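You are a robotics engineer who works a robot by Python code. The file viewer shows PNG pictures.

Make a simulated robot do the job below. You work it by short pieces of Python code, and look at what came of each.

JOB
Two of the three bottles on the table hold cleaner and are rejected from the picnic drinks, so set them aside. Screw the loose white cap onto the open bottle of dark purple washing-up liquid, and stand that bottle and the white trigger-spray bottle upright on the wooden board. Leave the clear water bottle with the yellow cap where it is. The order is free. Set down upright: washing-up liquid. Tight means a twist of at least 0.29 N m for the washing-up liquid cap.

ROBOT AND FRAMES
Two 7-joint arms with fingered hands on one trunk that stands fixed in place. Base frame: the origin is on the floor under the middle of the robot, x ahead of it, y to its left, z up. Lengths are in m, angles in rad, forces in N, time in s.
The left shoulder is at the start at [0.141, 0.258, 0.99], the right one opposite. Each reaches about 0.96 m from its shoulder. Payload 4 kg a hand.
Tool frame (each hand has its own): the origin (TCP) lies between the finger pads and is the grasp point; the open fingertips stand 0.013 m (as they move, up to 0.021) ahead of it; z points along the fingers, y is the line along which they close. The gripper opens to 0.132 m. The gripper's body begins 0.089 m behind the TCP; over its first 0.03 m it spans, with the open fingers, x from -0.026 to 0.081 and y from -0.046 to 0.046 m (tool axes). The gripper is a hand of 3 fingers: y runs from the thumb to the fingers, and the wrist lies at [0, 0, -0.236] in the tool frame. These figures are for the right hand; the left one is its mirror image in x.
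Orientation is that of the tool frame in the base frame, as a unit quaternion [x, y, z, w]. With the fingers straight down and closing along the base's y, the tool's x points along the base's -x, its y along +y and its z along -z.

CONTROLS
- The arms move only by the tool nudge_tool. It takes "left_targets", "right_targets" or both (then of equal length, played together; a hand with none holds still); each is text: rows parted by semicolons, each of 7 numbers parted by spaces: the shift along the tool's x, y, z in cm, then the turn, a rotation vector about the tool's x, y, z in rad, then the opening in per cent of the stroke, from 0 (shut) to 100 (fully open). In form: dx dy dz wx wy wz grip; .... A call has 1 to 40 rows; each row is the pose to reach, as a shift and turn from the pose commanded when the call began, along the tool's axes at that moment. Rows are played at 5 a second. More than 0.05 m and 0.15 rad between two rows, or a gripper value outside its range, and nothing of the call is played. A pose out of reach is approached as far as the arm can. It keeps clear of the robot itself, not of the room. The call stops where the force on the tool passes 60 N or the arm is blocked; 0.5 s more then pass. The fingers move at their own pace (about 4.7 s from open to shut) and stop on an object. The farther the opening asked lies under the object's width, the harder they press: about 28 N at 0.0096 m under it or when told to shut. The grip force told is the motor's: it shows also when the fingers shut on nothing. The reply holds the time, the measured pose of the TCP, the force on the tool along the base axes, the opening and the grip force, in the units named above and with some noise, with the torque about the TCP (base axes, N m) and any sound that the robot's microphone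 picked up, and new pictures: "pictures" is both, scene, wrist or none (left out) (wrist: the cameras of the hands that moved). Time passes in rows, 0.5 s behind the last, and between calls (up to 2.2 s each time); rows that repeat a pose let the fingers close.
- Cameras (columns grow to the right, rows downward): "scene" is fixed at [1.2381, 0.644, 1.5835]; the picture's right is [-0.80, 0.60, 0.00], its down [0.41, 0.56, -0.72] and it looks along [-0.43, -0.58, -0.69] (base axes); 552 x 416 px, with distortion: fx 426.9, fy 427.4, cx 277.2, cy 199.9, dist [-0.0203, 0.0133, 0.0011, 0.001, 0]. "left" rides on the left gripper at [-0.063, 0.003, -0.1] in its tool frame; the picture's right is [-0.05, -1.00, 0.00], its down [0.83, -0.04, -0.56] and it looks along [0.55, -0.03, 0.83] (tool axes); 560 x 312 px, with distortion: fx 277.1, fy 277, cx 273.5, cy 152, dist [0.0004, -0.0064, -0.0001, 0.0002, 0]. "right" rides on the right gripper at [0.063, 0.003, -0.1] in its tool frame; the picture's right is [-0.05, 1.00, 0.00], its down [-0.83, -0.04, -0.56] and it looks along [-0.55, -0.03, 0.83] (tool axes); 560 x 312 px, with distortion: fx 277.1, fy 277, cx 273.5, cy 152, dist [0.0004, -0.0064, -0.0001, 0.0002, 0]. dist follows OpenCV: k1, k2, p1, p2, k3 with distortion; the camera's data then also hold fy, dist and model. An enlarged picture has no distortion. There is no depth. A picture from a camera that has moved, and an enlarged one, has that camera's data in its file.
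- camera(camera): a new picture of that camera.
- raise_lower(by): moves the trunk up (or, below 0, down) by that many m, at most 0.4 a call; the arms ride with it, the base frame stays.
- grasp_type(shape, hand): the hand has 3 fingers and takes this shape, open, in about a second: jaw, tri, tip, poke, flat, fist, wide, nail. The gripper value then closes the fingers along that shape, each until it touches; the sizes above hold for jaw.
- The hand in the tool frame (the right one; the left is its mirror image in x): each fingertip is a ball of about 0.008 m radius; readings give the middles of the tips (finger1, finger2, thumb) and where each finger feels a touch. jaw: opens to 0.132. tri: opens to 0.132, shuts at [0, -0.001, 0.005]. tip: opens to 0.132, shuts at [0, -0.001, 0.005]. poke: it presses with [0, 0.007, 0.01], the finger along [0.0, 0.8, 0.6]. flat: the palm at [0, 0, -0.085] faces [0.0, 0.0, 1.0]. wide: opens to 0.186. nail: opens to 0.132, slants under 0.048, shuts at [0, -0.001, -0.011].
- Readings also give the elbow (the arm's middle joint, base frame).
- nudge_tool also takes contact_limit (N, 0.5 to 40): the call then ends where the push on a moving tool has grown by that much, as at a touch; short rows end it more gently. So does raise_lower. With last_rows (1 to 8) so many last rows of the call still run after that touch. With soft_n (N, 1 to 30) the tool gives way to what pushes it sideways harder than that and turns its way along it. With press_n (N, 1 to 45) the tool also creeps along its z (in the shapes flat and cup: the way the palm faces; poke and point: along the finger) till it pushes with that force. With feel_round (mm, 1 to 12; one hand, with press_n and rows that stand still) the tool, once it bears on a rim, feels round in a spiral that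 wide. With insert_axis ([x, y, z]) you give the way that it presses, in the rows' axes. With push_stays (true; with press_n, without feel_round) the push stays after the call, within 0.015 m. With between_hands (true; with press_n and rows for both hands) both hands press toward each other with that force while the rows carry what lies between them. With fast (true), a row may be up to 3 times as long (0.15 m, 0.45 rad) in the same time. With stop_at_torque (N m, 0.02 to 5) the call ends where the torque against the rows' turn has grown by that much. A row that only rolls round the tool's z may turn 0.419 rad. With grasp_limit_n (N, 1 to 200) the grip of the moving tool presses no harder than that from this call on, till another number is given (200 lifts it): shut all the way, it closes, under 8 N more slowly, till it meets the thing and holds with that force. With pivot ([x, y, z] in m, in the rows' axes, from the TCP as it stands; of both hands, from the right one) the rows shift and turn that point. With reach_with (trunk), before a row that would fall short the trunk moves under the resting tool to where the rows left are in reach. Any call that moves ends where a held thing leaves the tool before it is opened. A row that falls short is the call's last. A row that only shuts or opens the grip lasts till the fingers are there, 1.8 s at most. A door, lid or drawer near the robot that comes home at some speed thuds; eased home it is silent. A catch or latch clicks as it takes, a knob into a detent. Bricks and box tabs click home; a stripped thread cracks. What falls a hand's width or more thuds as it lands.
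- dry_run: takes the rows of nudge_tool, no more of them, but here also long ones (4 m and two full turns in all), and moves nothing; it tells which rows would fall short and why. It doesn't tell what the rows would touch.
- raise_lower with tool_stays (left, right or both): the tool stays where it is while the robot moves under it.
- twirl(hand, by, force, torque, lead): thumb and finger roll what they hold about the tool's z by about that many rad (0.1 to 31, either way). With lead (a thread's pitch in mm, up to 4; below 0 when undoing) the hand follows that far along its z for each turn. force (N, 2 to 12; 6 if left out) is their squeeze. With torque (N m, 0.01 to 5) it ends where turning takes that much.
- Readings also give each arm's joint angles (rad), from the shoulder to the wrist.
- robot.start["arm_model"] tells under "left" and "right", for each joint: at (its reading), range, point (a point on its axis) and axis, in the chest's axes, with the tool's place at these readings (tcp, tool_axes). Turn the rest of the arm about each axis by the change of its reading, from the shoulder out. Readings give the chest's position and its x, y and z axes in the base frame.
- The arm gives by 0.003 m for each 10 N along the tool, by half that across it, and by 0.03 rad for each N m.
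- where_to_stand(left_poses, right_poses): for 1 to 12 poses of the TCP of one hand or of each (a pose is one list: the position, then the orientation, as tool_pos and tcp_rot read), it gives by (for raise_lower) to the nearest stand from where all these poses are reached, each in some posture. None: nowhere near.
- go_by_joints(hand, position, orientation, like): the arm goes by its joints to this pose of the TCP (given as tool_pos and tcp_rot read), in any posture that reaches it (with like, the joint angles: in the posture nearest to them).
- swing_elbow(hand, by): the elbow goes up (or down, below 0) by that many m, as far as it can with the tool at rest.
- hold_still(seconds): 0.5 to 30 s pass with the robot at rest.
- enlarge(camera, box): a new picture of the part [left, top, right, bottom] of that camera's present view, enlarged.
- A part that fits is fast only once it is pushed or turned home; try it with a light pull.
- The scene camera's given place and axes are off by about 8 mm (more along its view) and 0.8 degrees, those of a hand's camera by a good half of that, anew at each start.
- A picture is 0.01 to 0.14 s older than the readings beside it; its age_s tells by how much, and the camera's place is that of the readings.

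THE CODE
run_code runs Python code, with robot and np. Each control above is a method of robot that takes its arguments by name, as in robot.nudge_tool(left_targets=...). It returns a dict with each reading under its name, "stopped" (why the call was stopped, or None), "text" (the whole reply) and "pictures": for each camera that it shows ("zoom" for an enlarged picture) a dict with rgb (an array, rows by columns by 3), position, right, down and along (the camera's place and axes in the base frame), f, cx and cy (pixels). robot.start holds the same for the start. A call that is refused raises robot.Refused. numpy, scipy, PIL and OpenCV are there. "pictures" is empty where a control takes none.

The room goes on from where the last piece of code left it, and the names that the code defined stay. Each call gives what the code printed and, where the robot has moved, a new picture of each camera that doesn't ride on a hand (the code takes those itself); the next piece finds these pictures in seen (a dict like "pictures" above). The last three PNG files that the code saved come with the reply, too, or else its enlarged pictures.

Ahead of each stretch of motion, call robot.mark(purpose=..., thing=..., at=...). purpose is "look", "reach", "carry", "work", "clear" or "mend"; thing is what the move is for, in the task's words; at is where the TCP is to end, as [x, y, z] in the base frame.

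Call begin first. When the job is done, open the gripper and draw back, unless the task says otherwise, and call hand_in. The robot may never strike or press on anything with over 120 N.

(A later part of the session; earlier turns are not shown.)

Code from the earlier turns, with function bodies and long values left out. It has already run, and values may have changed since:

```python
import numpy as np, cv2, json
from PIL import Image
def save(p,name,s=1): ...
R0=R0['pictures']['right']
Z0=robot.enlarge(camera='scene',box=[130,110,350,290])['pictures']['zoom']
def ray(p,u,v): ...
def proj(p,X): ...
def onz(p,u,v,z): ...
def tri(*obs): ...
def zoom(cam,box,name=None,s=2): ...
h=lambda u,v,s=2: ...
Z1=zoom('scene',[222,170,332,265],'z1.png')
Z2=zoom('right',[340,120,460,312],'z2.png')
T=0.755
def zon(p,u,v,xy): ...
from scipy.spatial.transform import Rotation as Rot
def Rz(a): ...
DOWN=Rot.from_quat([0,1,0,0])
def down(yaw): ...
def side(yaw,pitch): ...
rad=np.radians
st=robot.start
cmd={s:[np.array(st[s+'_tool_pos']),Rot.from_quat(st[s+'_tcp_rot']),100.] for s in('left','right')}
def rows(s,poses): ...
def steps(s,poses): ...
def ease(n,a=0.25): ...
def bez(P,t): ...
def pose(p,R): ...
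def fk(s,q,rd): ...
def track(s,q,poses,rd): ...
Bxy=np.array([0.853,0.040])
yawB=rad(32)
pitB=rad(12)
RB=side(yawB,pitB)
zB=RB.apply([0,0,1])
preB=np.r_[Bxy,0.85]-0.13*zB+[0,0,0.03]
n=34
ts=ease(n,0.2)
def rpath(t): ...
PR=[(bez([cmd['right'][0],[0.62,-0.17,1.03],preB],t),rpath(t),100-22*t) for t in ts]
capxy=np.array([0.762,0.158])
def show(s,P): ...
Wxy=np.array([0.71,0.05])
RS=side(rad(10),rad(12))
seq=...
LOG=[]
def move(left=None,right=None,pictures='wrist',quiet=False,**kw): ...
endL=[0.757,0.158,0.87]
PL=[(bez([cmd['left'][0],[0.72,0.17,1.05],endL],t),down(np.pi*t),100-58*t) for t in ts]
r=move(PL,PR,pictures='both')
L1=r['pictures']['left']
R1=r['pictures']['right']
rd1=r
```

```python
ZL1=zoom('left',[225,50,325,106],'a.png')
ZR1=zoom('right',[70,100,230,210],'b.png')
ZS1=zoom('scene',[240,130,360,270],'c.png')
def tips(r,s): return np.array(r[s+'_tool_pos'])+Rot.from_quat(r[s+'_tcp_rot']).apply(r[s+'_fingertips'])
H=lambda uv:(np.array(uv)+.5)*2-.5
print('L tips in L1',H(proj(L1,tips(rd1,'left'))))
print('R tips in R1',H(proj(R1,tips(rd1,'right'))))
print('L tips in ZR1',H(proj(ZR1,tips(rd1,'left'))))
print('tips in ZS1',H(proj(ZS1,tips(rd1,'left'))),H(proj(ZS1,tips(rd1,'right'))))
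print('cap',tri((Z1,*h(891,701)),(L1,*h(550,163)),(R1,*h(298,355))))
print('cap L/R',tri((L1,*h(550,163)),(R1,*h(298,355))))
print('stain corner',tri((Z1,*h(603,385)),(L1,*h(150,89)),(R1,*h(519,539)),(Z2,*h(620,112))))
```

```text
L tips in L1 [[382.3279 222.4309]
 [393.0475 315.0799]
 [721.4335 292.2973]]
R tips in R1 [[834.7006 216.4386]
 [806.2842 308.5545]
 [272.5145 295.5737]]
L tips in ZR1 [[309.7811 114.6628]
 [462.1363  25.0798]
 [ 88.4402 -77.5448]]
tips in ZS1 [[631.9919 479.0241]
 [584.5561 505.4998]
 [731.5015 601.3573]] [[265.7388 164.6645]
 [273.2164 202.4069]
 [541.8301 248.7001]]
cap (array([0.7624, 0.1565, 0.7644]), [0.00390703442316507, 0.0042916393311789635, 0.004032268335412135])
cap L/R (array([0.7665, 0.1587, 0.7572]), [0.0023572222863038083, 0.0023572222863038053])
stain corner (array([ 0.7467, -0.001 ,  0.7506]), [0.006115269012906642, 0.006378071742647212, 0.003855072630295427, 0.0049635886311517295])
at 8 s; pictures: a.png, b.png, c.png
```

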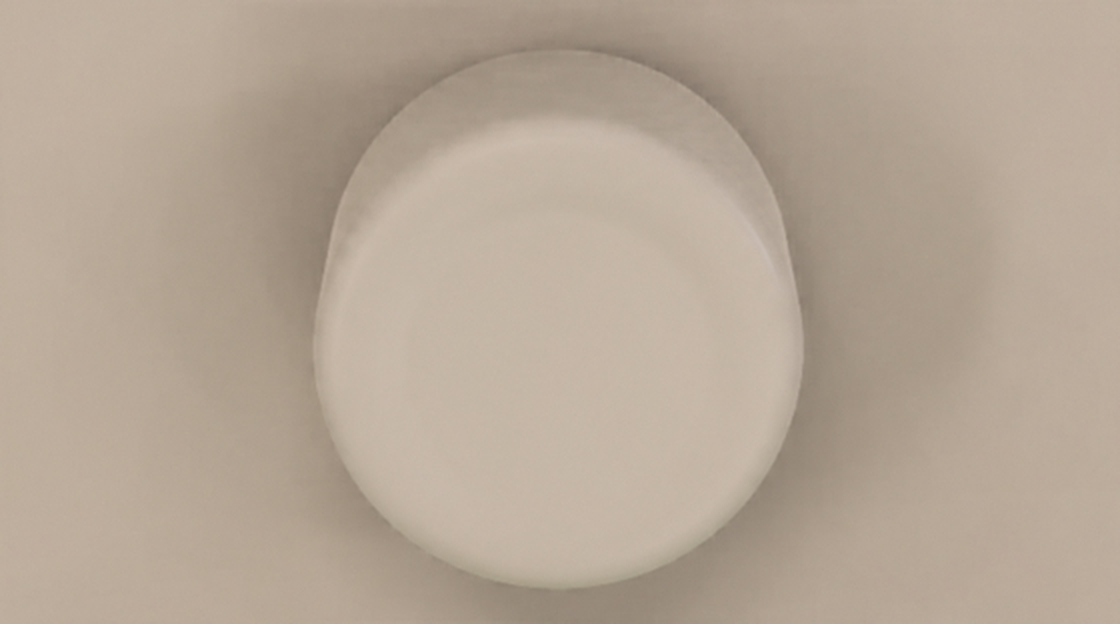

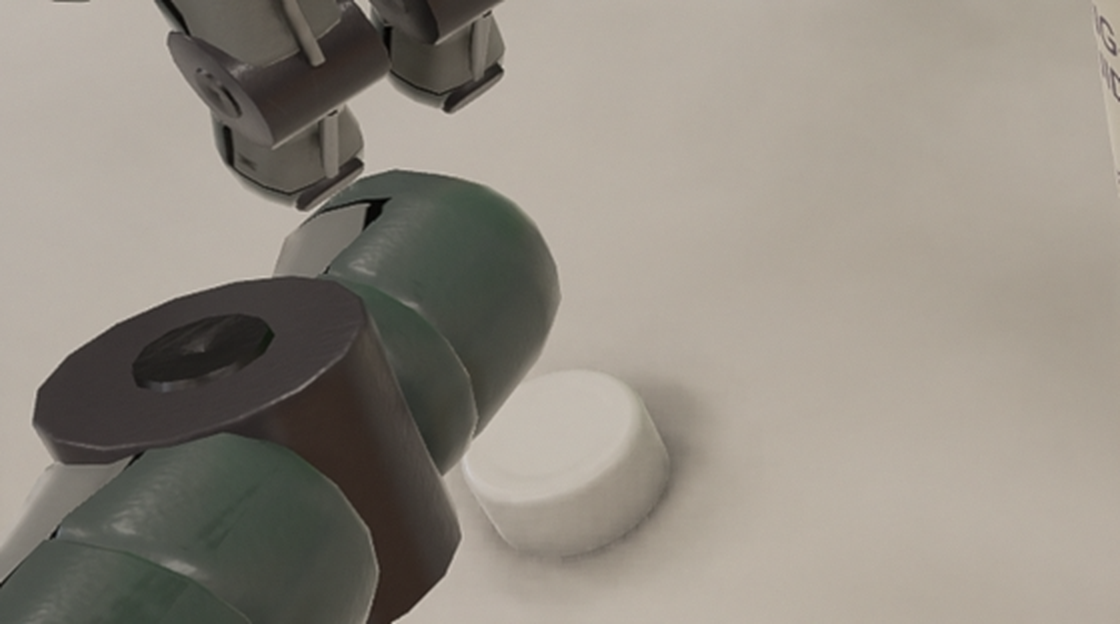

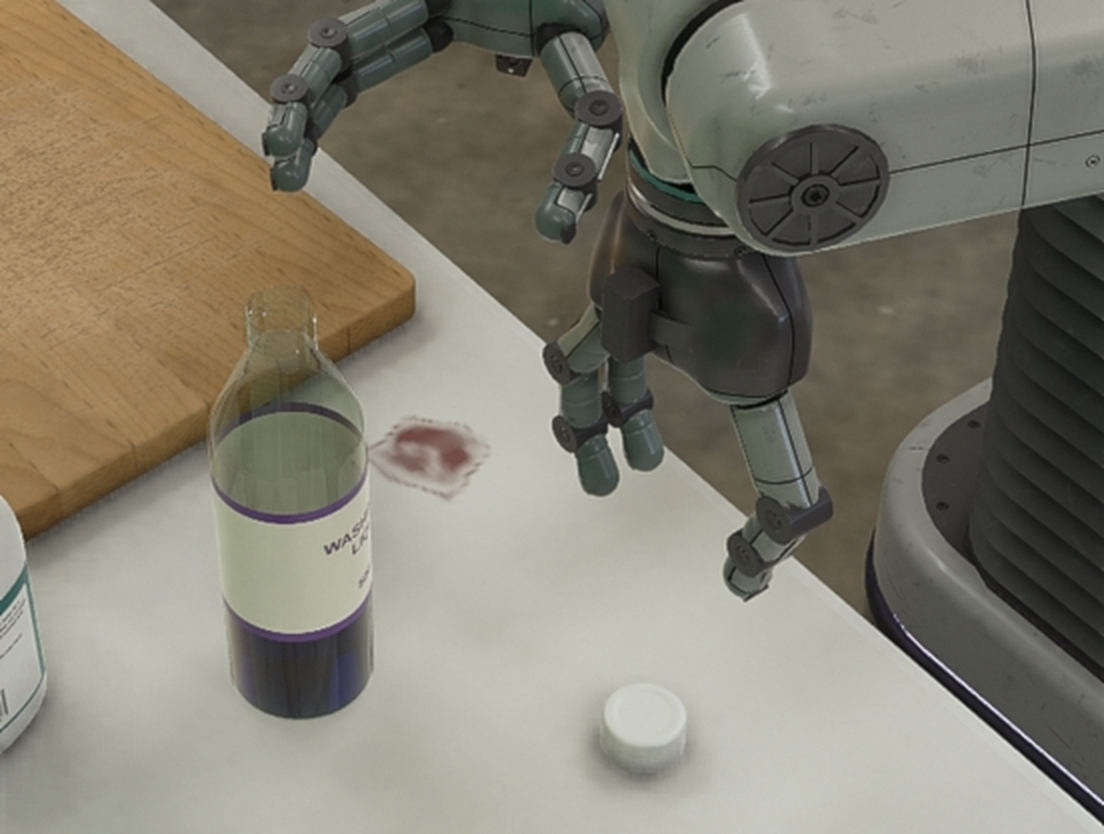

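```python
ZL2=zoom('left',[150,70,400,200],'a.png')
ZR2=zoom('right',[200,0,440,200],'b.png')
ZS2=zoom('scene',[25,205,155,315],'c.png')
```

```text
at 8 s; pictures: a.png, b.png, c.png
```

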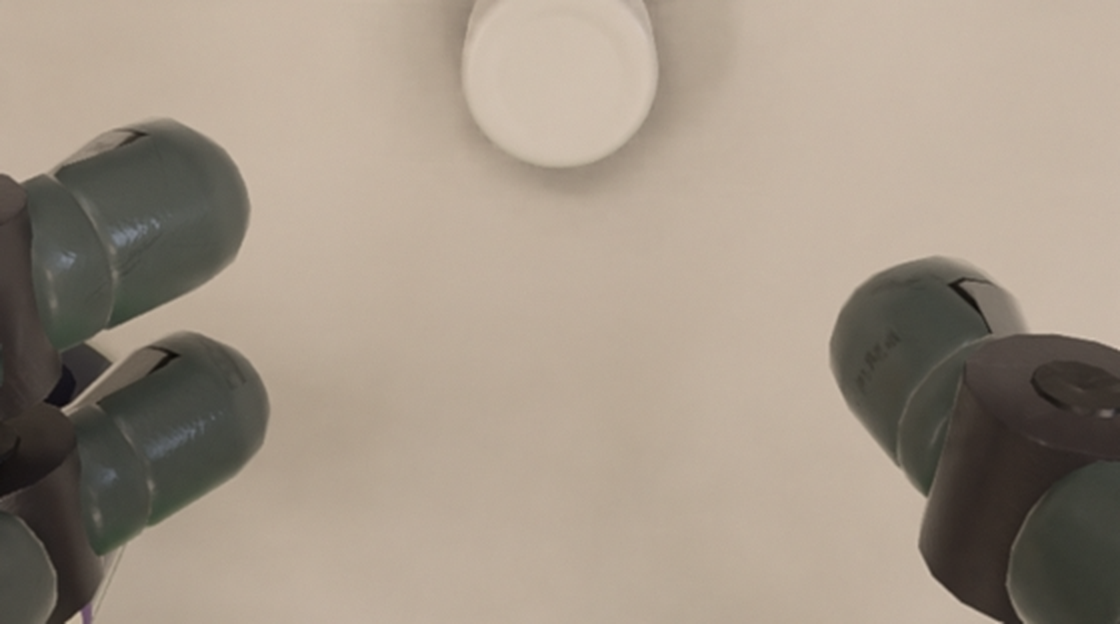

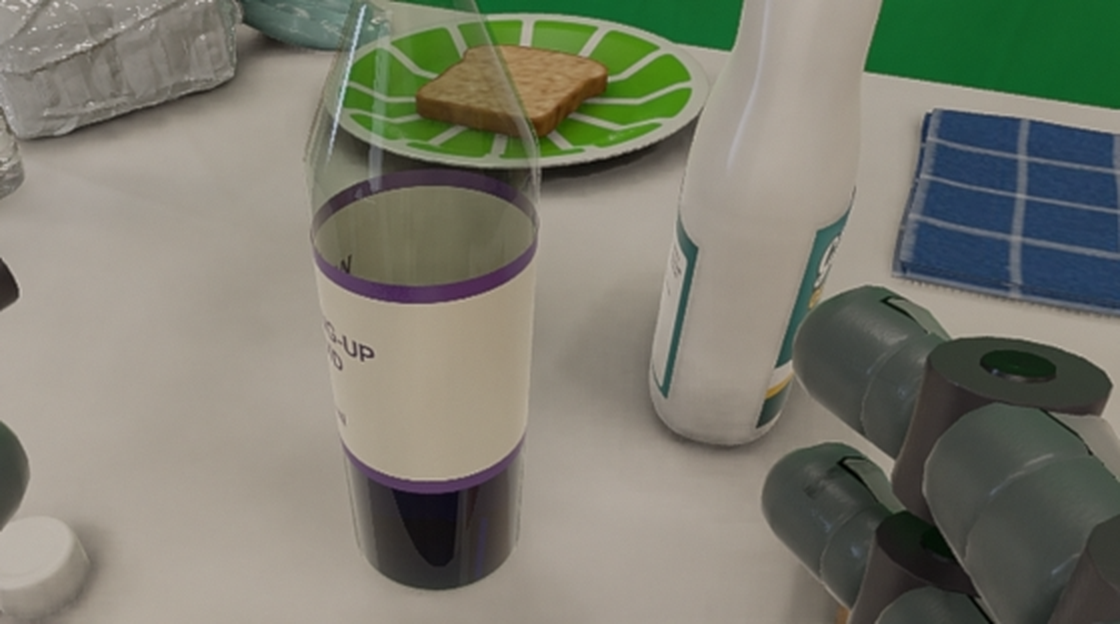

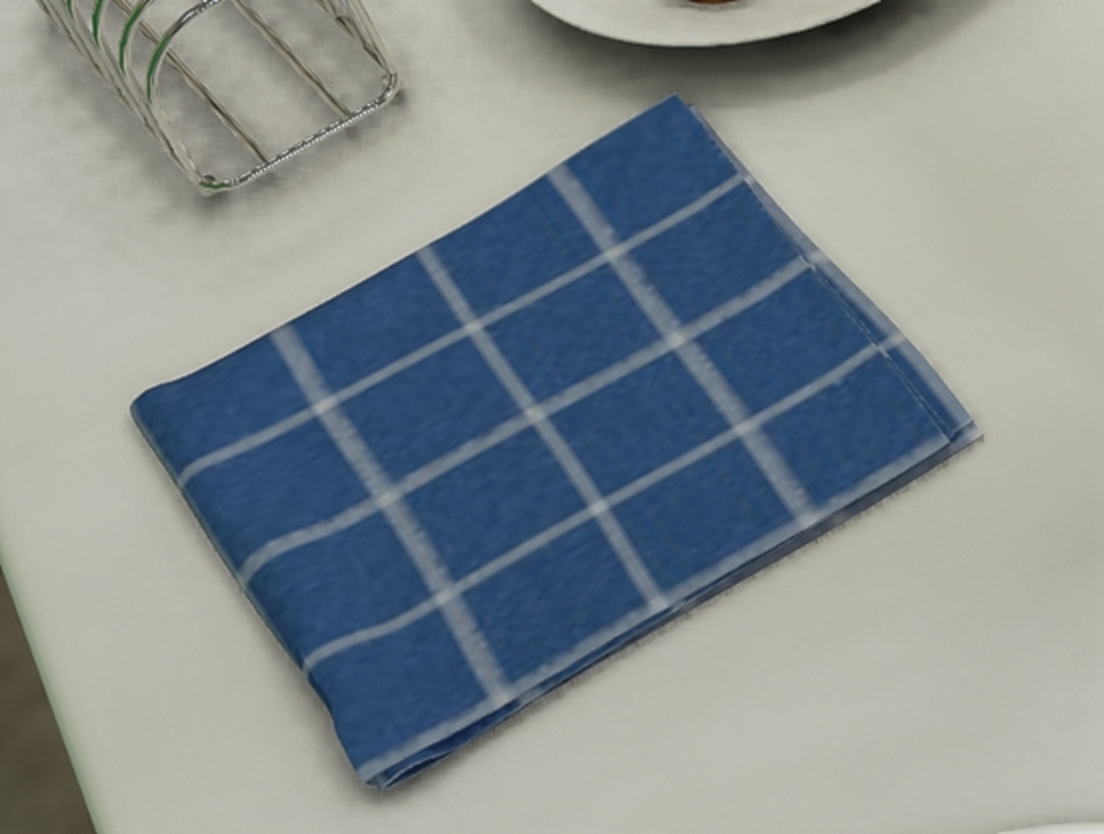

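```python
from scipy.optimize import least_squares
def cor(p,c):
    A=np.stack([p['right'],p['down'],p['along']],1)
    A2=A@Rot.from_rotvec(c[3:]).as_matrix()
    q=dict(p);q['position']=np.array(p['position'])+A@c[:3];q['right'],q['down'],q['along']=A2.T
    return q
def fproj(p,X):
    X=np.atleast_2d(X)-p['position'];z=X@p['along']
    return np.stack([p['f']*(X@p['right'])/z+p['cx'],p['f']*(X@p['down'])/z+p['cy']],1)
def und(p,uv):
    u,v=h(*uv)
    if 'dist' in p:
        o,d=ray(p,u,v);return fproj(p,o+d)[0]
    return np.array([u,v])
TH=np.linspace(0,2*np.pi,181)
def circ(c,r,R=None):
    P=np.stack([r*np.cos(TH),r*np.sin(TH),0*TH],1)
    return np.array(c)+(P if R is None else R.apply(P))
def cdist(p,c,r,uvs,R=None):
    P=fproj(p,circ(c,r,R));out=[]
    M=(P[1:]+P[:-1])/2;D=P[1:]-P[:-1];N=np.stack([D[:,1],-D[:,0]],1);N/=np.linalg.norm(N,axis=1)[:,None]
    for uv in uvs:
        i=np.argmin(((M-uv)**2).sum(1));out.append((uv-M[i])@N[i])
    return np.array(out)
pts={'clA':[('s',ZS2,(741,428),3),('r',ZR2,(1019,237),2),('r',Z2,(367,535),2)],
'clB':[('s',ZS2,(443,598),3),('r',ZR2,(1022,155),2),('r',Z2,(369,604),2)],
'clC':[('s',ZS2,(611,255),3),('r',R1,(1087,177),2),('r',Z2,(251,545),2)],
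'Tst1':[('s',Z1,(603,385),4),('l',L1,(150,89),3),('r',R1,(519,539),3),('r',Z2,(620,112),3)],
'Tst2':[('s',Z1,(485,308),6),('r',R1,(632,574),3),('r',Z2,(532,136),3)],
'Ttc':[('s',Z0,(451,37),5),('r',R0,(262,236),4)],
'b1':[('s',Z0,(412,70),5),('r',R0,(331,302),4)],
'b2':[('s',Z0,(731,312),5),('r',R0,(725,262),4)],
'b3':[('s',Z0,(104,210),5),('r',R0,(399,482),4)]}
tl=tips(rd1,'left');tr=tips(rd1,'right')
known=[('s',ZS1,uv,X,4) for uv,X in zip([(645,452),(599,477),(744,577),(281,141),(289,175),(555,221)],[*tl,*tr])]
known+=[('l',ZL2,uv,X,10) for uv,X in zip([(168,203),(195,405),(915,345)],tl)]
known+=[('r',R1,uv,X,6) for uv,X in zip([(834,224),(807,319),(259,299)],tr)]
known+=[('r',ZR1,uv,X,12) for uv,X in zip([(285,140),(438,48)],tl[:2])]
circs=[('capT','l',ZL1,[(314,350),(803,350),(560,589),(388,520),(730,520)],5),
('capB','l',ZL1,[(560,48),(400,112),(720,112)],5),
('capT','r',ZR1,[(580,369),(640,400),(465,465)],5),('capB','r',ZR1,[(560,557),(668,470),(630,530)],4),
('capT','s',Z1,[(891,656),(829,703),(953,706)],3),('capB','s',Z1,[(888,788),(826,740),(950,745)],3),
('rT','s',Z1,[(365,420),(365,255),(300,406),(440,400)],3),('rT','r',ZR2,[(425,303),(425,186),(360,295),(500,287)],3),
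('rB','s',Z1,[(375,582),(310,567),(450,560)],3),('rB','r',ZR2,[(430,480),(370,467),(490,468)],3),
('bB','s',Z1,[(386,709),(320,692),(455,688)],3),('bB','r',ZR2,[(436,589),(380,574),(495,570)],3)]
names=list(pts)
x0=np.r_[np.zeros(18),0.752,0.763,0.158,0.017,0.016,0.853,0.04,0.03,0.12,0.055,0.029,np.concatenate([tri(*[(o[1],*h(*o[2])) for o in pts[n]])[0] for n in names])]
def resid(x):
    C={'s':x[:6],'l':x[6:12],'r':x[12:18]};T,cx,cy,cr,ch,bx,by,br,h1,h2,br0=x[18:29]
    out=[x[:3]/[.006,.006,.01],x[3:6]/.01,x[6:9]/.003,x[9:12]/.006,x[12:15]/.003,x[15:18]/.006,[(br0-br+.0005)/.001]]
    for i,n in enumerate(names):
        X=x[29+3*i:32+3*i]
        if n[0]=='T': out.append([(X[2]-T)/.001])
        for c,p,uv,s in pts[n]: out.append((fproj(cor(p,C[c]),X)[0]-und(p,uv))*2/s)
    for c,p,uv,X,s in known: out.append((fproj(cor(p,C[c]),X)[0]-und(p,uv))*2/s)
    G={'capT':([cx,cy,T+ch],cr),'capB':([cx,cy,T],cr),'rT':([bx,by,T+h1],br),'rB':([bx,by,T+h2],br),'bB':([bx,by,T],br0)}
    for g,c,p,uvs,s in circs: out.append(cdist(cor(p,C[c]),*G[g],[und(p,uv) for uv in uvs])*2/s)
    return np.concatenate(out)
sol=least_squares(resid,x0,x_scale=0.001,loss='soft_l1');x=sol.x
sd=np.sqrt(np.diag(np.linalg.inv(sol.jac.T@sol.jac)))
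CAL={'s':x[:6],'l':x[6:12],'r':x[12:18]};print(CAL);print(x[18:29]);print(sd[18:29]);print(dict(zip(names,x[29:].reshape(-1,3))));print(np.round(sol.fun,1))
for uv in [(352,103),(355,170),(299,103),(405,103)]: print(zon(cor(Z1,CAL['s']),*h(*uv),x[23:25]))
```

```text
{'s': array([ 0.0018,  0.0002, -0.007 , -0.0099, -0.0079,  0.0067]), 'l': array([ 0.0019,  0.0008, -0.0015,  0.0014, -0.0006,  0.003 ]), 'r': array([ 0.0017, -0.0014,  0.0031,  0.0079, -0.0013,  0.0021])}
[0.7414 0.7698 0.1608 0.0177 0.0156 0.8621 0.0427 0.0312 0.1244 0.0592
 0.0289]
[0.0011 0.0006 0.0007 0.0002 0.0013 0.0008 0.0007 0.0005 0.001  0.0012
 0.0007]
{'clA': array([ 1.1846, -0.1211,  0.742 ]), 'clB': array([ 1.285 , -0.1122,  0.7432]), 'clC': array([ 1.1927, -0.2212,  0.7425]), 'Tst1': array([0.7514, 0.0001, 0.7416]), 'Tst2': array([ 0.7631, -0.0498,  0.7418]), 'Ttc': array([ 0.6465, -0.5187,  0.7413]), 'b1': array([ 0.7071, -0.4684,  0.7596]), 'b2': array([ 0.6823, -0.112 ,  0.7609]), 'b3': array([ 0.9566, -0.4551,  0.7586])}
[ 0.3  0.  -0.7 -1.  -0.8  0.7  0.6  0.3 -0.5  0.2 -0.1  0.5  0.6 -0.5
  1.   1.3 -0.2  0.4 -1.8  0.1  0.1 -0.   0.3 -0.1  0.7 -0.1  0.   0.2
 -0.5  0.2 -2.1 -0.3 -0.6 -1.2  0.7 -0.2  0.5  0.2 -0.5  0.1  0.2 -0.5
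  0.1 -0.   0.2 -0.   0.4 -1.3  0.5  0.   0.1  0.3 -1.3 -0.1  0.3 -0.5
  0.1  0.4  0.4  0.3 -0.3  0.4 -0.1 -0.   0.1 -0.1 -0.  -0.   0.  -0.
  0.4 -0.2  0.1  0.2  0.4 -1.2 -0.1  0.1 -0.1  1.   0.2  0.5  0.  -0.2
 -0.1  0.2  0.5  0.9  0.1  0.1 -0.1 -0.1 -0.1  1.3  0.  -0.2  0.3 -0.2
  0.2  0.3 -0.4  0.  -0.1 -0.3  0.1 -0.2 -0.   0.5  0.6 -0.7  0.4 -0.5
  0.4  0.2  0.3 -0.2 -0.1  0.1  0.  -0.3  0.1 -0.1  0.  -0.3 -0.  -0.6
 -0.1 -0.2  0.   0.5 -0.  -0.2  0.5  0.1 -0.1  1.  -0.6  0.4]
[0.8624 0.0425 0.9505]
[0.8627 0.0423 0.9272]
[0.8739 0.0356 0.9518]
[0.8511 0.0498 0.9496]
at 8 s; pictures: none, as the robot has not moved
```

```python
T=0.7414;capxy=np.array([0.7698,0.1608]);Bxy=np.array([0.8621,0.0427])
def line(s,p,R=None,g=None,n=10,via=(),a=0.3):
    p0,R0_,g0=cmd[s];R=R0_ if R is None else R;g=g0 if g is None else g
    w=(R0_.inv()*R).as_rotvec()
    return [(bez([p0,*via,p],t),R0_*Rot.from_rotvec(w*t),g0+(g-g0)*t) for t in ease(n,a)]
robot.mark(purpose='reach',thing='loose white cap',at=[0.7698,0.1616,0.757])
r=move(line('left',[0.7698,0.1616,0.768],n=8,via=[[0.7698,0.1616,0.82]]),pictures='none',quiet=True)
r=move(line('left',[0.7698,0.1616,0.757],n=4,a=0.1),contact_limit=3)
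L2=r['pictures']['left'];save(L2,'l.png',2)
ZS3=zoom('scene',[275,215,355,275],'a.png')
ZR3=zoom('right',[100,140,210,215],'b.png')
```

```text
stopped: None
time: 11.4
left_tool_pos: [0.7689, 0.1609, 0.7576]
left_tcp_rot: [1.0, -0.001, 0.0, 0.001]
left_ft_force: [-0.3, 0.0, 0.2]
left_torque: [0.0, 0.02, 0.04]
left_grip_width: 0.0557
left_grip_force: 0.1
left_shape: jaw
left_fingertips: [[-0.0121, 0.0356, 0.0048], [0.0118, 0.036, 0.0056], [0.0003, -0.0375, 0.0037]]
left_joint angles: [2.274, 0.4, -2.143, 1.019, -1.094, 1.34, 2.056]
left_elbow: [0.4574, 0.3661, 1.0663]
right_tool_pos: [0.7459, -0.0262, 0.9097]
right_tcp_rot: [0.747, 0.216, 0.605, -0.173]
right_ft_force: [-0.4, 1.1, -0.1]
right_torque: [-0.02, 0.0, -0.03]
right_grip_width: 0.1045
right_grip_force: 0.1
right_shape: jaw
right_fingertips: [[0.0117, 0.0604, 0.0055], [-0.0119, 0.0597, 0.0063], [-0.0006, -0.0615, 0.004]]
right_joint angles: [2.248, 0.812, -2.103, 2.059, -0.171, -0.635, -2.78]
right_elbow: [0.3888, -0.4856, 1.0434]
left joints allow a turn about the tool's z of: [5.061, -1.047]
trunk travel left (down, up): [-0.059, 0.403]
chest position: [0.1117, -0.0001, 1.0047]
chest axes: [[0.9142, 0.0001, -0.4053], [0.0, 1.0, 0.0002], [0.4053, -0.0002, 0.9142]]
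stopped: None
at 11 s; pictures: scene, l.png, a.png, b.png
```

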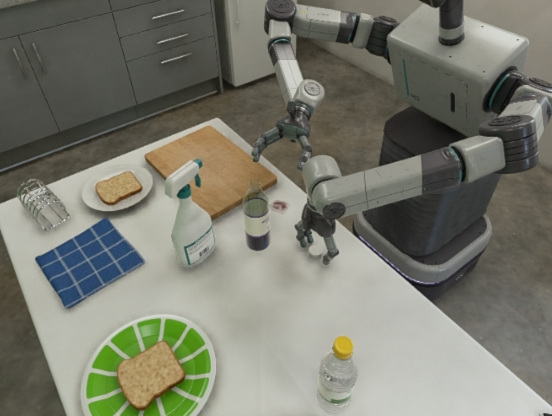

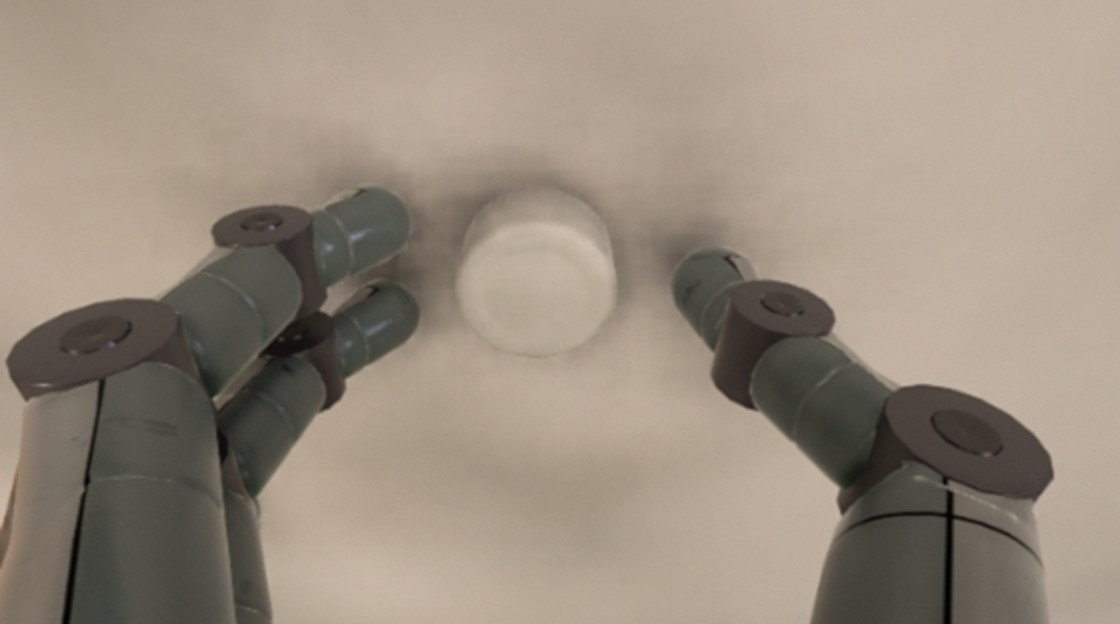

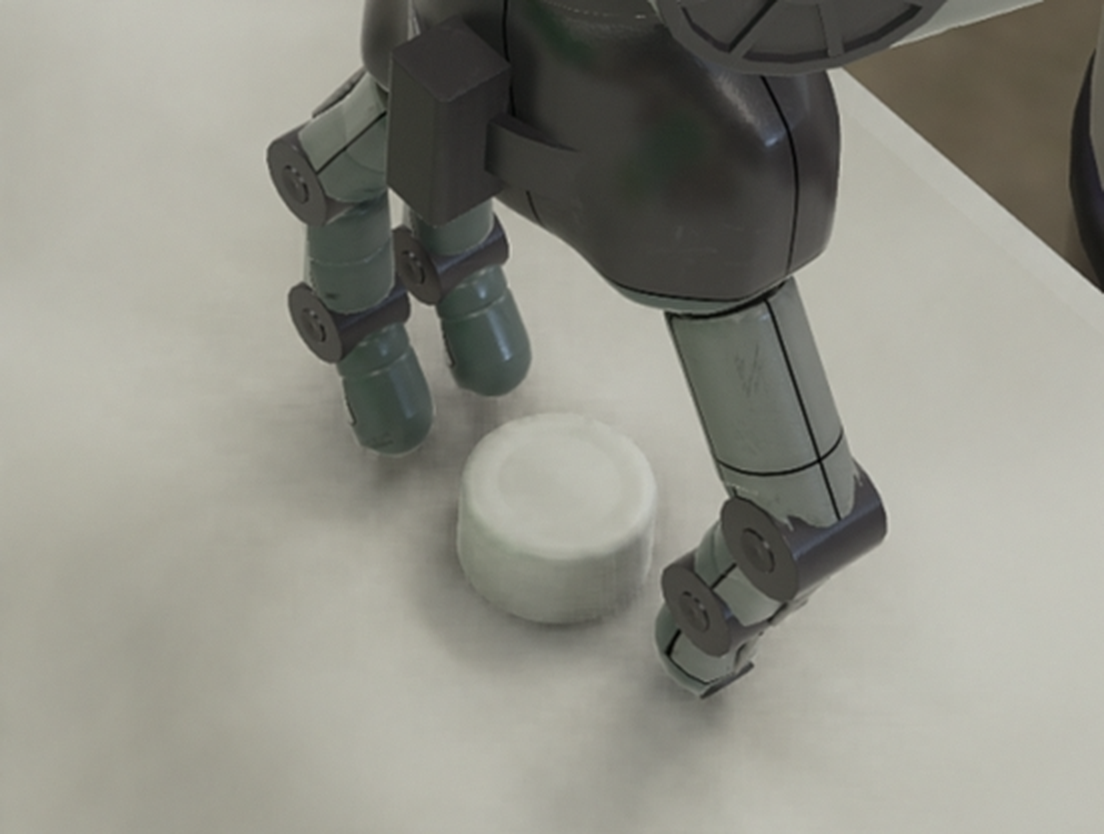

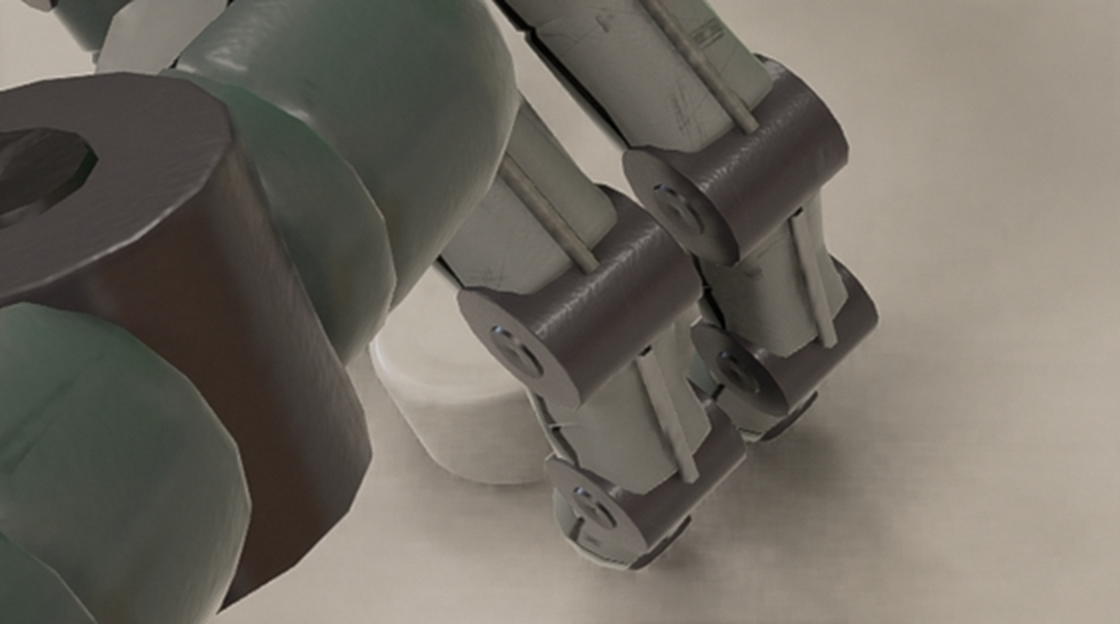

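```python
rd2=r;tl2=tips(rd2,'left')
known+=[('s',ZS3,uv,X,5) for uv,X in zip([(494,357),(395,416),(695,648)],tl2)]
circs+=[('capT','l',L2,[(456,283),(617,283),(537,356)],2),('capB','l',L2,[(540,187)],2),('capB','s',ZS3,[(557,623)],3),('capT','s',ZS3,[(558,413),(459,490),(657,492)],3)]
sol=least_squares(resid,x,x_scale=0.001,loss='soft_l1');x=sol.x
CAL={'s':x[:6],'l':x[6:12],'r':x[12:18]};print(CAL);print(x[18:29]);print(tl2)
def overlay(p,c,name,circles=(),points=(),s=2):
    q=cor(p,CAL[c]);im=np.array(Image.fromarray(p['rgb']).resize((p['rgb'].shape[1]*s,p['rgb'].shape[0]*s),Image.LANCZOS))
    for cc in circles:
        for uv in ((proj(q,circ(*cc))+.5)*s-.5)[::5]: cv2.circle(im,tuple(int(round(v)) for v in uv),1,(255,0,0),-1)
    for X in points:
        uv=(proj(q,X)+.5)*s-.5;cv2.drawMarker(im,tuple(int(round(v)) for v in uv),(255,255,0),cv2.MARKER_CROSS,12,1)
    Image.fromarray(im).save(name)
T,cx,cy,cr,ch=x[18:23]
for p,c,nm in((L2,'l','l.png'),(ZS3,'s','a.png'),(ZR3,'r','b.png')): overlay(p,c,nm,[([cx,cy,T],cr),([cx,cy,T+ch],cr)],tl2)
```

```text
{'s': array([ 0.0036, -0.0003, -0.0033, -0.0097, -0.0095,  0.0068]), 'l': array([ 0.0013,  0.0001, -0.0015, -0.0037, -0.0001,  0.0046]), 'r': array([ 0.0016, -0.0015,  0.0032,  0.0082, -0.0007,  0.0035])}
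[0.7422 0.7701 0.1604 0.0176 0.016  0.8616 0.0423 0.0311 0.1241 0.0592
 0.0287]
[[0.7567 0.1253 0.7529]
 [0.7806 0.1249 0.7521]
 [0.7693 0.1984 0.7538]]
at 11 s; pictures: l.png, a.png, b.png
```

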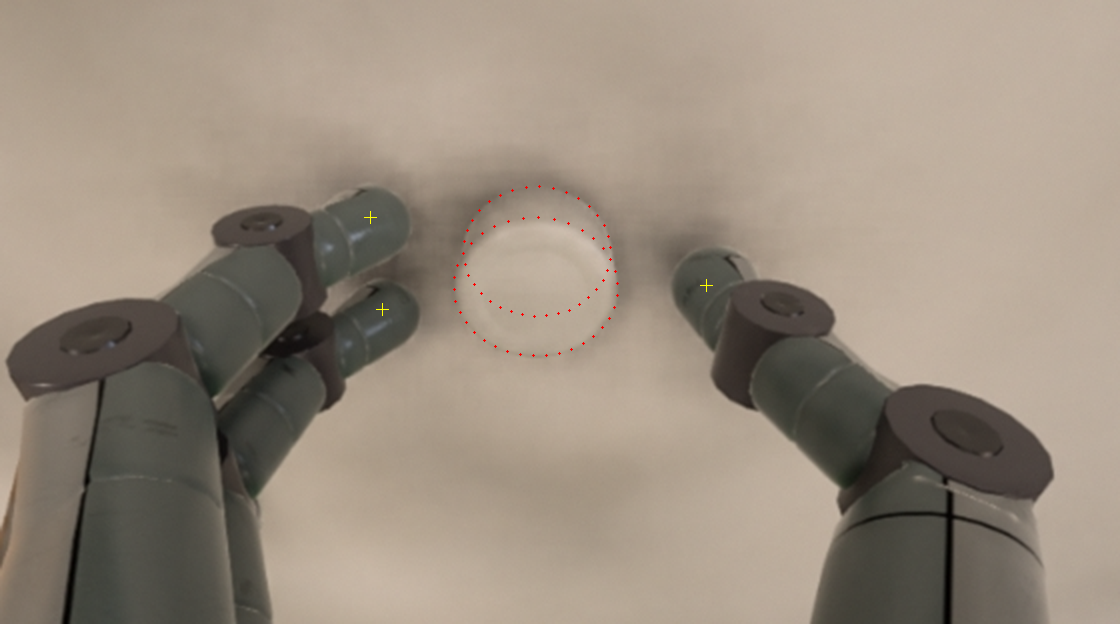

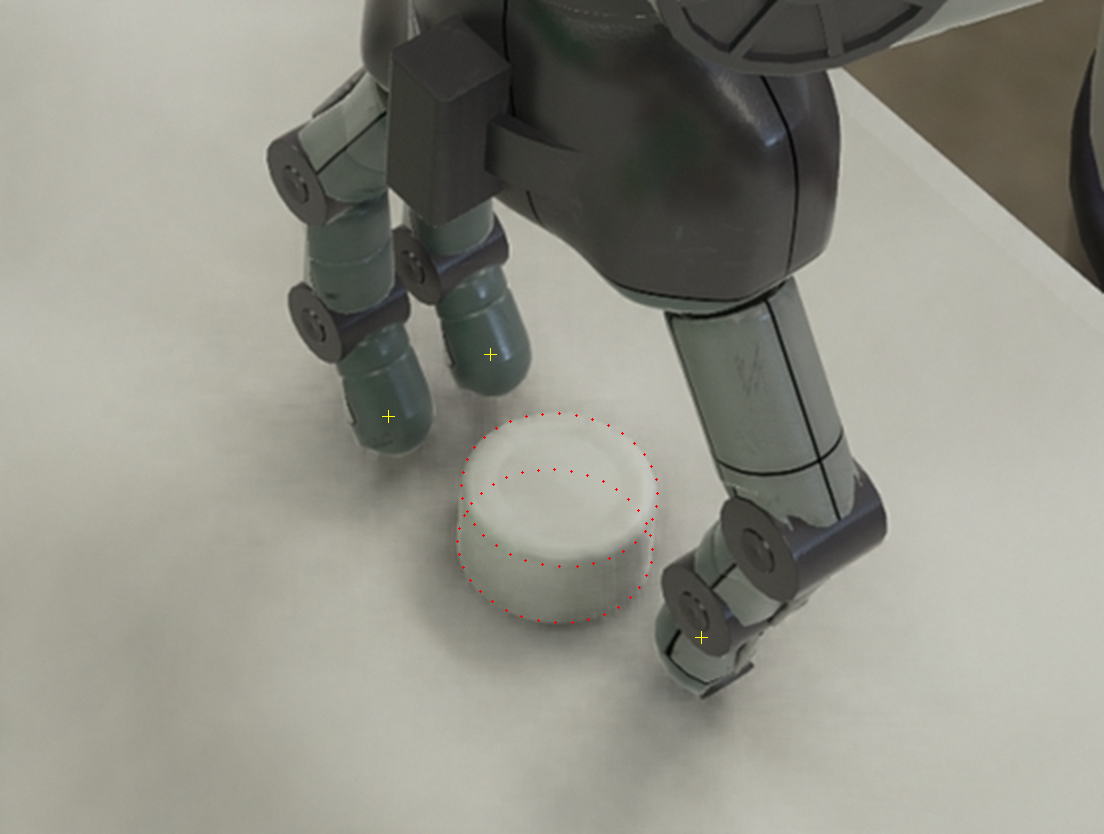

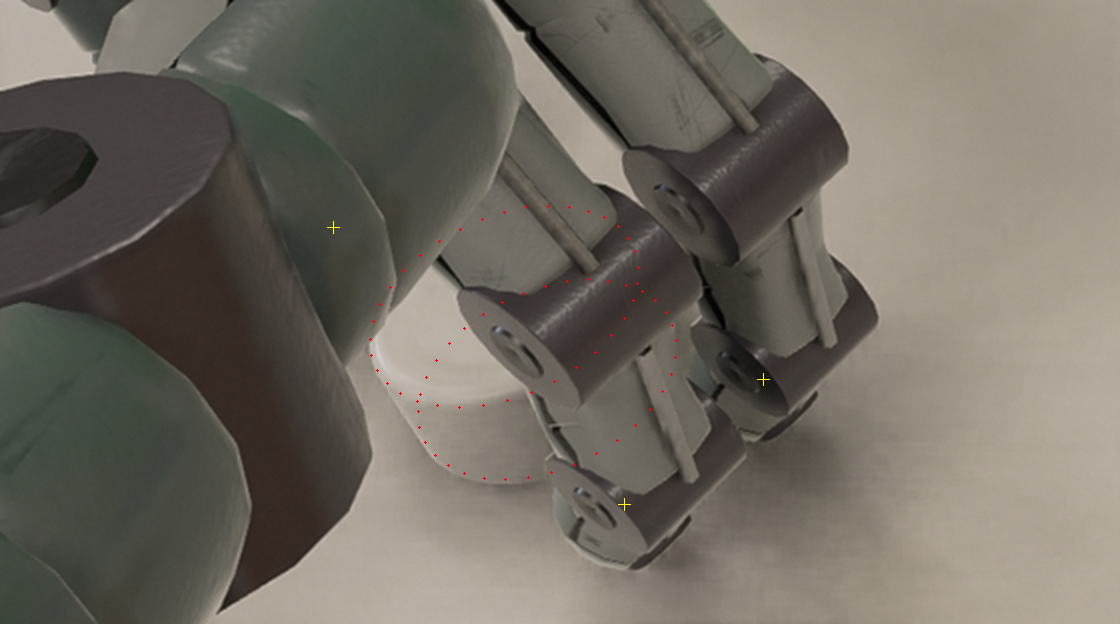

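```python
robot.mark(purpose='reach',thing='loose white cap',at=[0.7702,0.1616,0.7564])
p=[0.7702,0.1616,0.7564];R=cmd['left'][1]
r=move([(p,R,36),(p,R,0)])
L3=r['pictures']['left'];save(L3,'l.png',2);rd3=r
ZS4=zoom('scene',[275,215,355,275],'a.png')
```

```text
time: 13.6
left_tool_pos: [0.7696, 0.1627, 0.7567]
left_tcp_rot: [1.0, -0.001, 0.0, 0.001]
left_ft_force: [0.0, 0.2, 0.9]
left_torque: [0.03, 0.01, 0.01]
left_grip_width: 0.029
left_grip_force: 19.5
left_shape: jaw
left_fingertips: [[-0.0118, 0.0222, 0.0037], [0.012, 0.0229, 0.0045], [-0.0005, -0.0201, 0.0024]]
left_touch: [[-0.0077, 0.019, 0.0036], [0.0089, 0.0193, 0.0034], [0.0008, -0.0136, 0.0025]]
left_joint angles: [2.272, 0.4, -2.142, 1.014, -1.094, 1.34, 2.053]
left_elbow: [0.454, 0.3663, 1.0671]
right_tool_pos: [0.7459, -0.0263, 0.9097]
right_tcp_rot: [0.747, 0.216, 0.605, -0.173]
right_ft_force: [0.1, 1.0, 0.0]
right_torque: [0.02, -0.01, 0.02]
right_grip_width: 0.1045
right_grip_force: 0.0
right_shape: jaw
right_fingertips: [[0.0117, 0.0604, 0.0055], [-0.0119, 0.0597, 0.0063], [-0.0006, -0.0615, 0.004]]
right_joint angles: [2.248, 0.812, -2.103, 2.059, -0.171, -0.635, -2.78]
right_elbow: [0.3888, -0.4856, 1.0434]
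left joints allow a turn about the tool's z of: [5.061, -1.047]
trunk travel left (down, up): [-0.059, 0.403]
chest position: [0.1116, -0.0001, 1.0047]
chest axes: [[0.9142, 0.0001, -0.4053], [0.0, 1.0, 0.0002], [0.4053, -0.0002, 0.9142]]
stopped: None
at 14 s; pictures: scene, l.png, a.png
```

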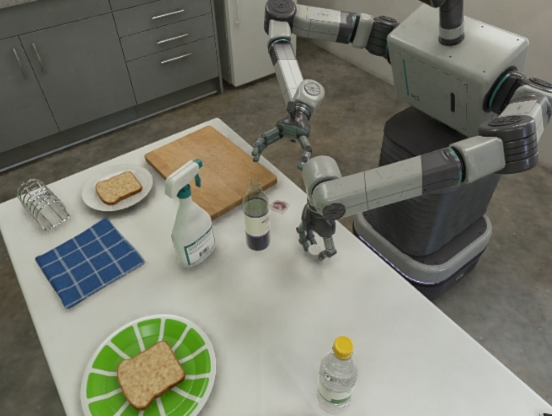

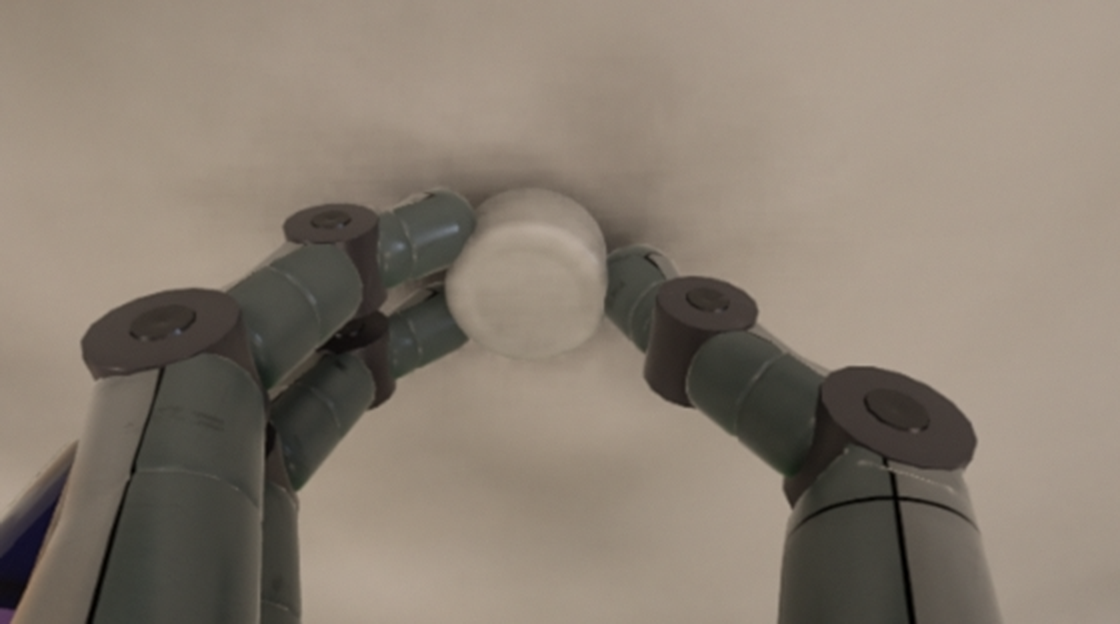

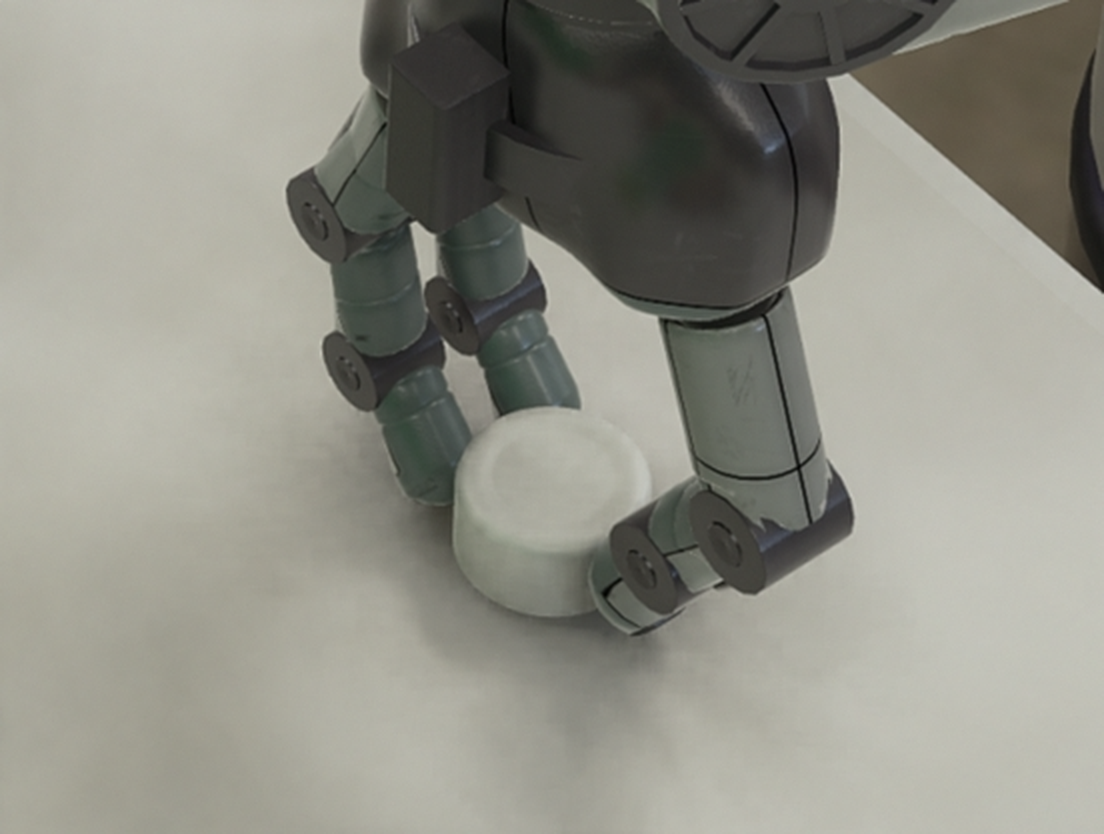

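```python
Bxy=np.array([0.8617,0.0424]);gB=np.r_[Bxy,0.843]+0.001*zB
robot.mark(purpose='reach',thing='open bottle of washing-up liquid (right hand), while the left lifts the cap',at=[float(v) for v in gB])
PLs=line('left',[0.725,0.15,0.995],down(np.pi+0.45),n=15,via=[[0.77,0.17,0.90],[0.765,0.175,0.97]],a=0.25)
PRs=[tuple(cmd['right'])]*4+line('right',gB,g=72,n=11,via=[gB-0.06*zB+[0,0,0.003]])
print(steps('left',PLs),steps('right',PRs))
d=robot.dry_run(left_targets=rows('left',PLs),right_targets=rows('right',PRs))['text'];print(d)
if d.startswith('every row'):
    r=move(PLs,PRs);rd4=r
    L4=r['pictures']['left'];R4=r['pictures']['right'];save(L4,'l.png',2)
    ZS5=zoom('scene',[200,150,320,260])
    G=[([*Bxy,T+0.1241],0.0311),([*Bxy,T+0.0592],0.0311)]
    overlay(R4,'r','r.png',G,tips(r,'right'));overlay(ZS5,'s','a.png',G,tips(r,'right'))
```

```text
(np.float64(0.03026546537382234), 0.040000000000000084) (np.float64(0.021516559292697194), 5.551115123125783e-17)
every row is in reach
left fingertips at the last pose, as now bent (base frame): [[0.723, 0.125, 0.991], [0.745, 0.135, 0.99], [0.715, 0.168, 0.992]]
right fingertips at the last pose, as now bent (base frame): [[0.901, -0.003, 0.855], [0.896, -0.004, 0.832], [0.833, 0.098, 0.844]]
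time: 17.0
left_tool_pos: [0.7237, 0.1486, 0.9956]
left_tcp_rot: [0.975, 0.22, 0.0, 0.0]
left_ft_force: [0.6, -0.3, -0.3]
left_torque: [0.0, 0.01, 0.02]
left_grip_width: 0.0289
left_grip_force: 20.1
left_shape: jaw
left_fingertips: [[-0.0125, 0.0222, 0.0043], [0.012, 0.0229, 0.0045], [-0.0005, -0.0201, 0.0024]]
left_touch: [[-0.0074, 0.0178, 0.0041], [0.0083, 0.0184, 0.0031], [0.001, -0.0152, 0.0028]]
left_joint angles: [2.623, 0.382, -2.091, 0.995, -0.953, 1.695, 2.512]
left_elbow: [0.4089, 0.3591, 1.1721]
right_tool_pos: [0.862, 0.044, 0.8447]
right_tcp_rot: [0.747, 0.216, 0.605, -0.173]
right_ft_force: [-0.6, -0.6, -0.1]
right_torque: [0.0, 0.0, 0.03]
right_grip_width: 0.0956
right_grip_force: 0.0
right_shape: jaw
right_fingertips: [[0.0127, 0.0557, 0.005], [-0.0119, 0.0561, 0.0047], [-0.0001, -0.0576, 0.0039]]
right_joint angles: [2.012, 0.468, -1.986, 1.497, -0.291, -0.473, -2.66]
right_elbow: [0.4579, -0.3853, 0.9867]
left joints allow a turn about the tool's z of: [5.585, -0.524]
right joints allow a turn about the tool's z of: [4.712, -1.222]
trunk travel left (down, up): [-0.059, 0.403]
chest position: [0.1129, -0.0003, 1.0035]
chest axes: [[0.9134, -0.0001, -0.4071], [0.0, 1.0, -0.0001], [0.4071, 0.0001, 0.9134]]
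stopped: None
at 17 s; pictures: scene, l.png, r.png, a.png
```

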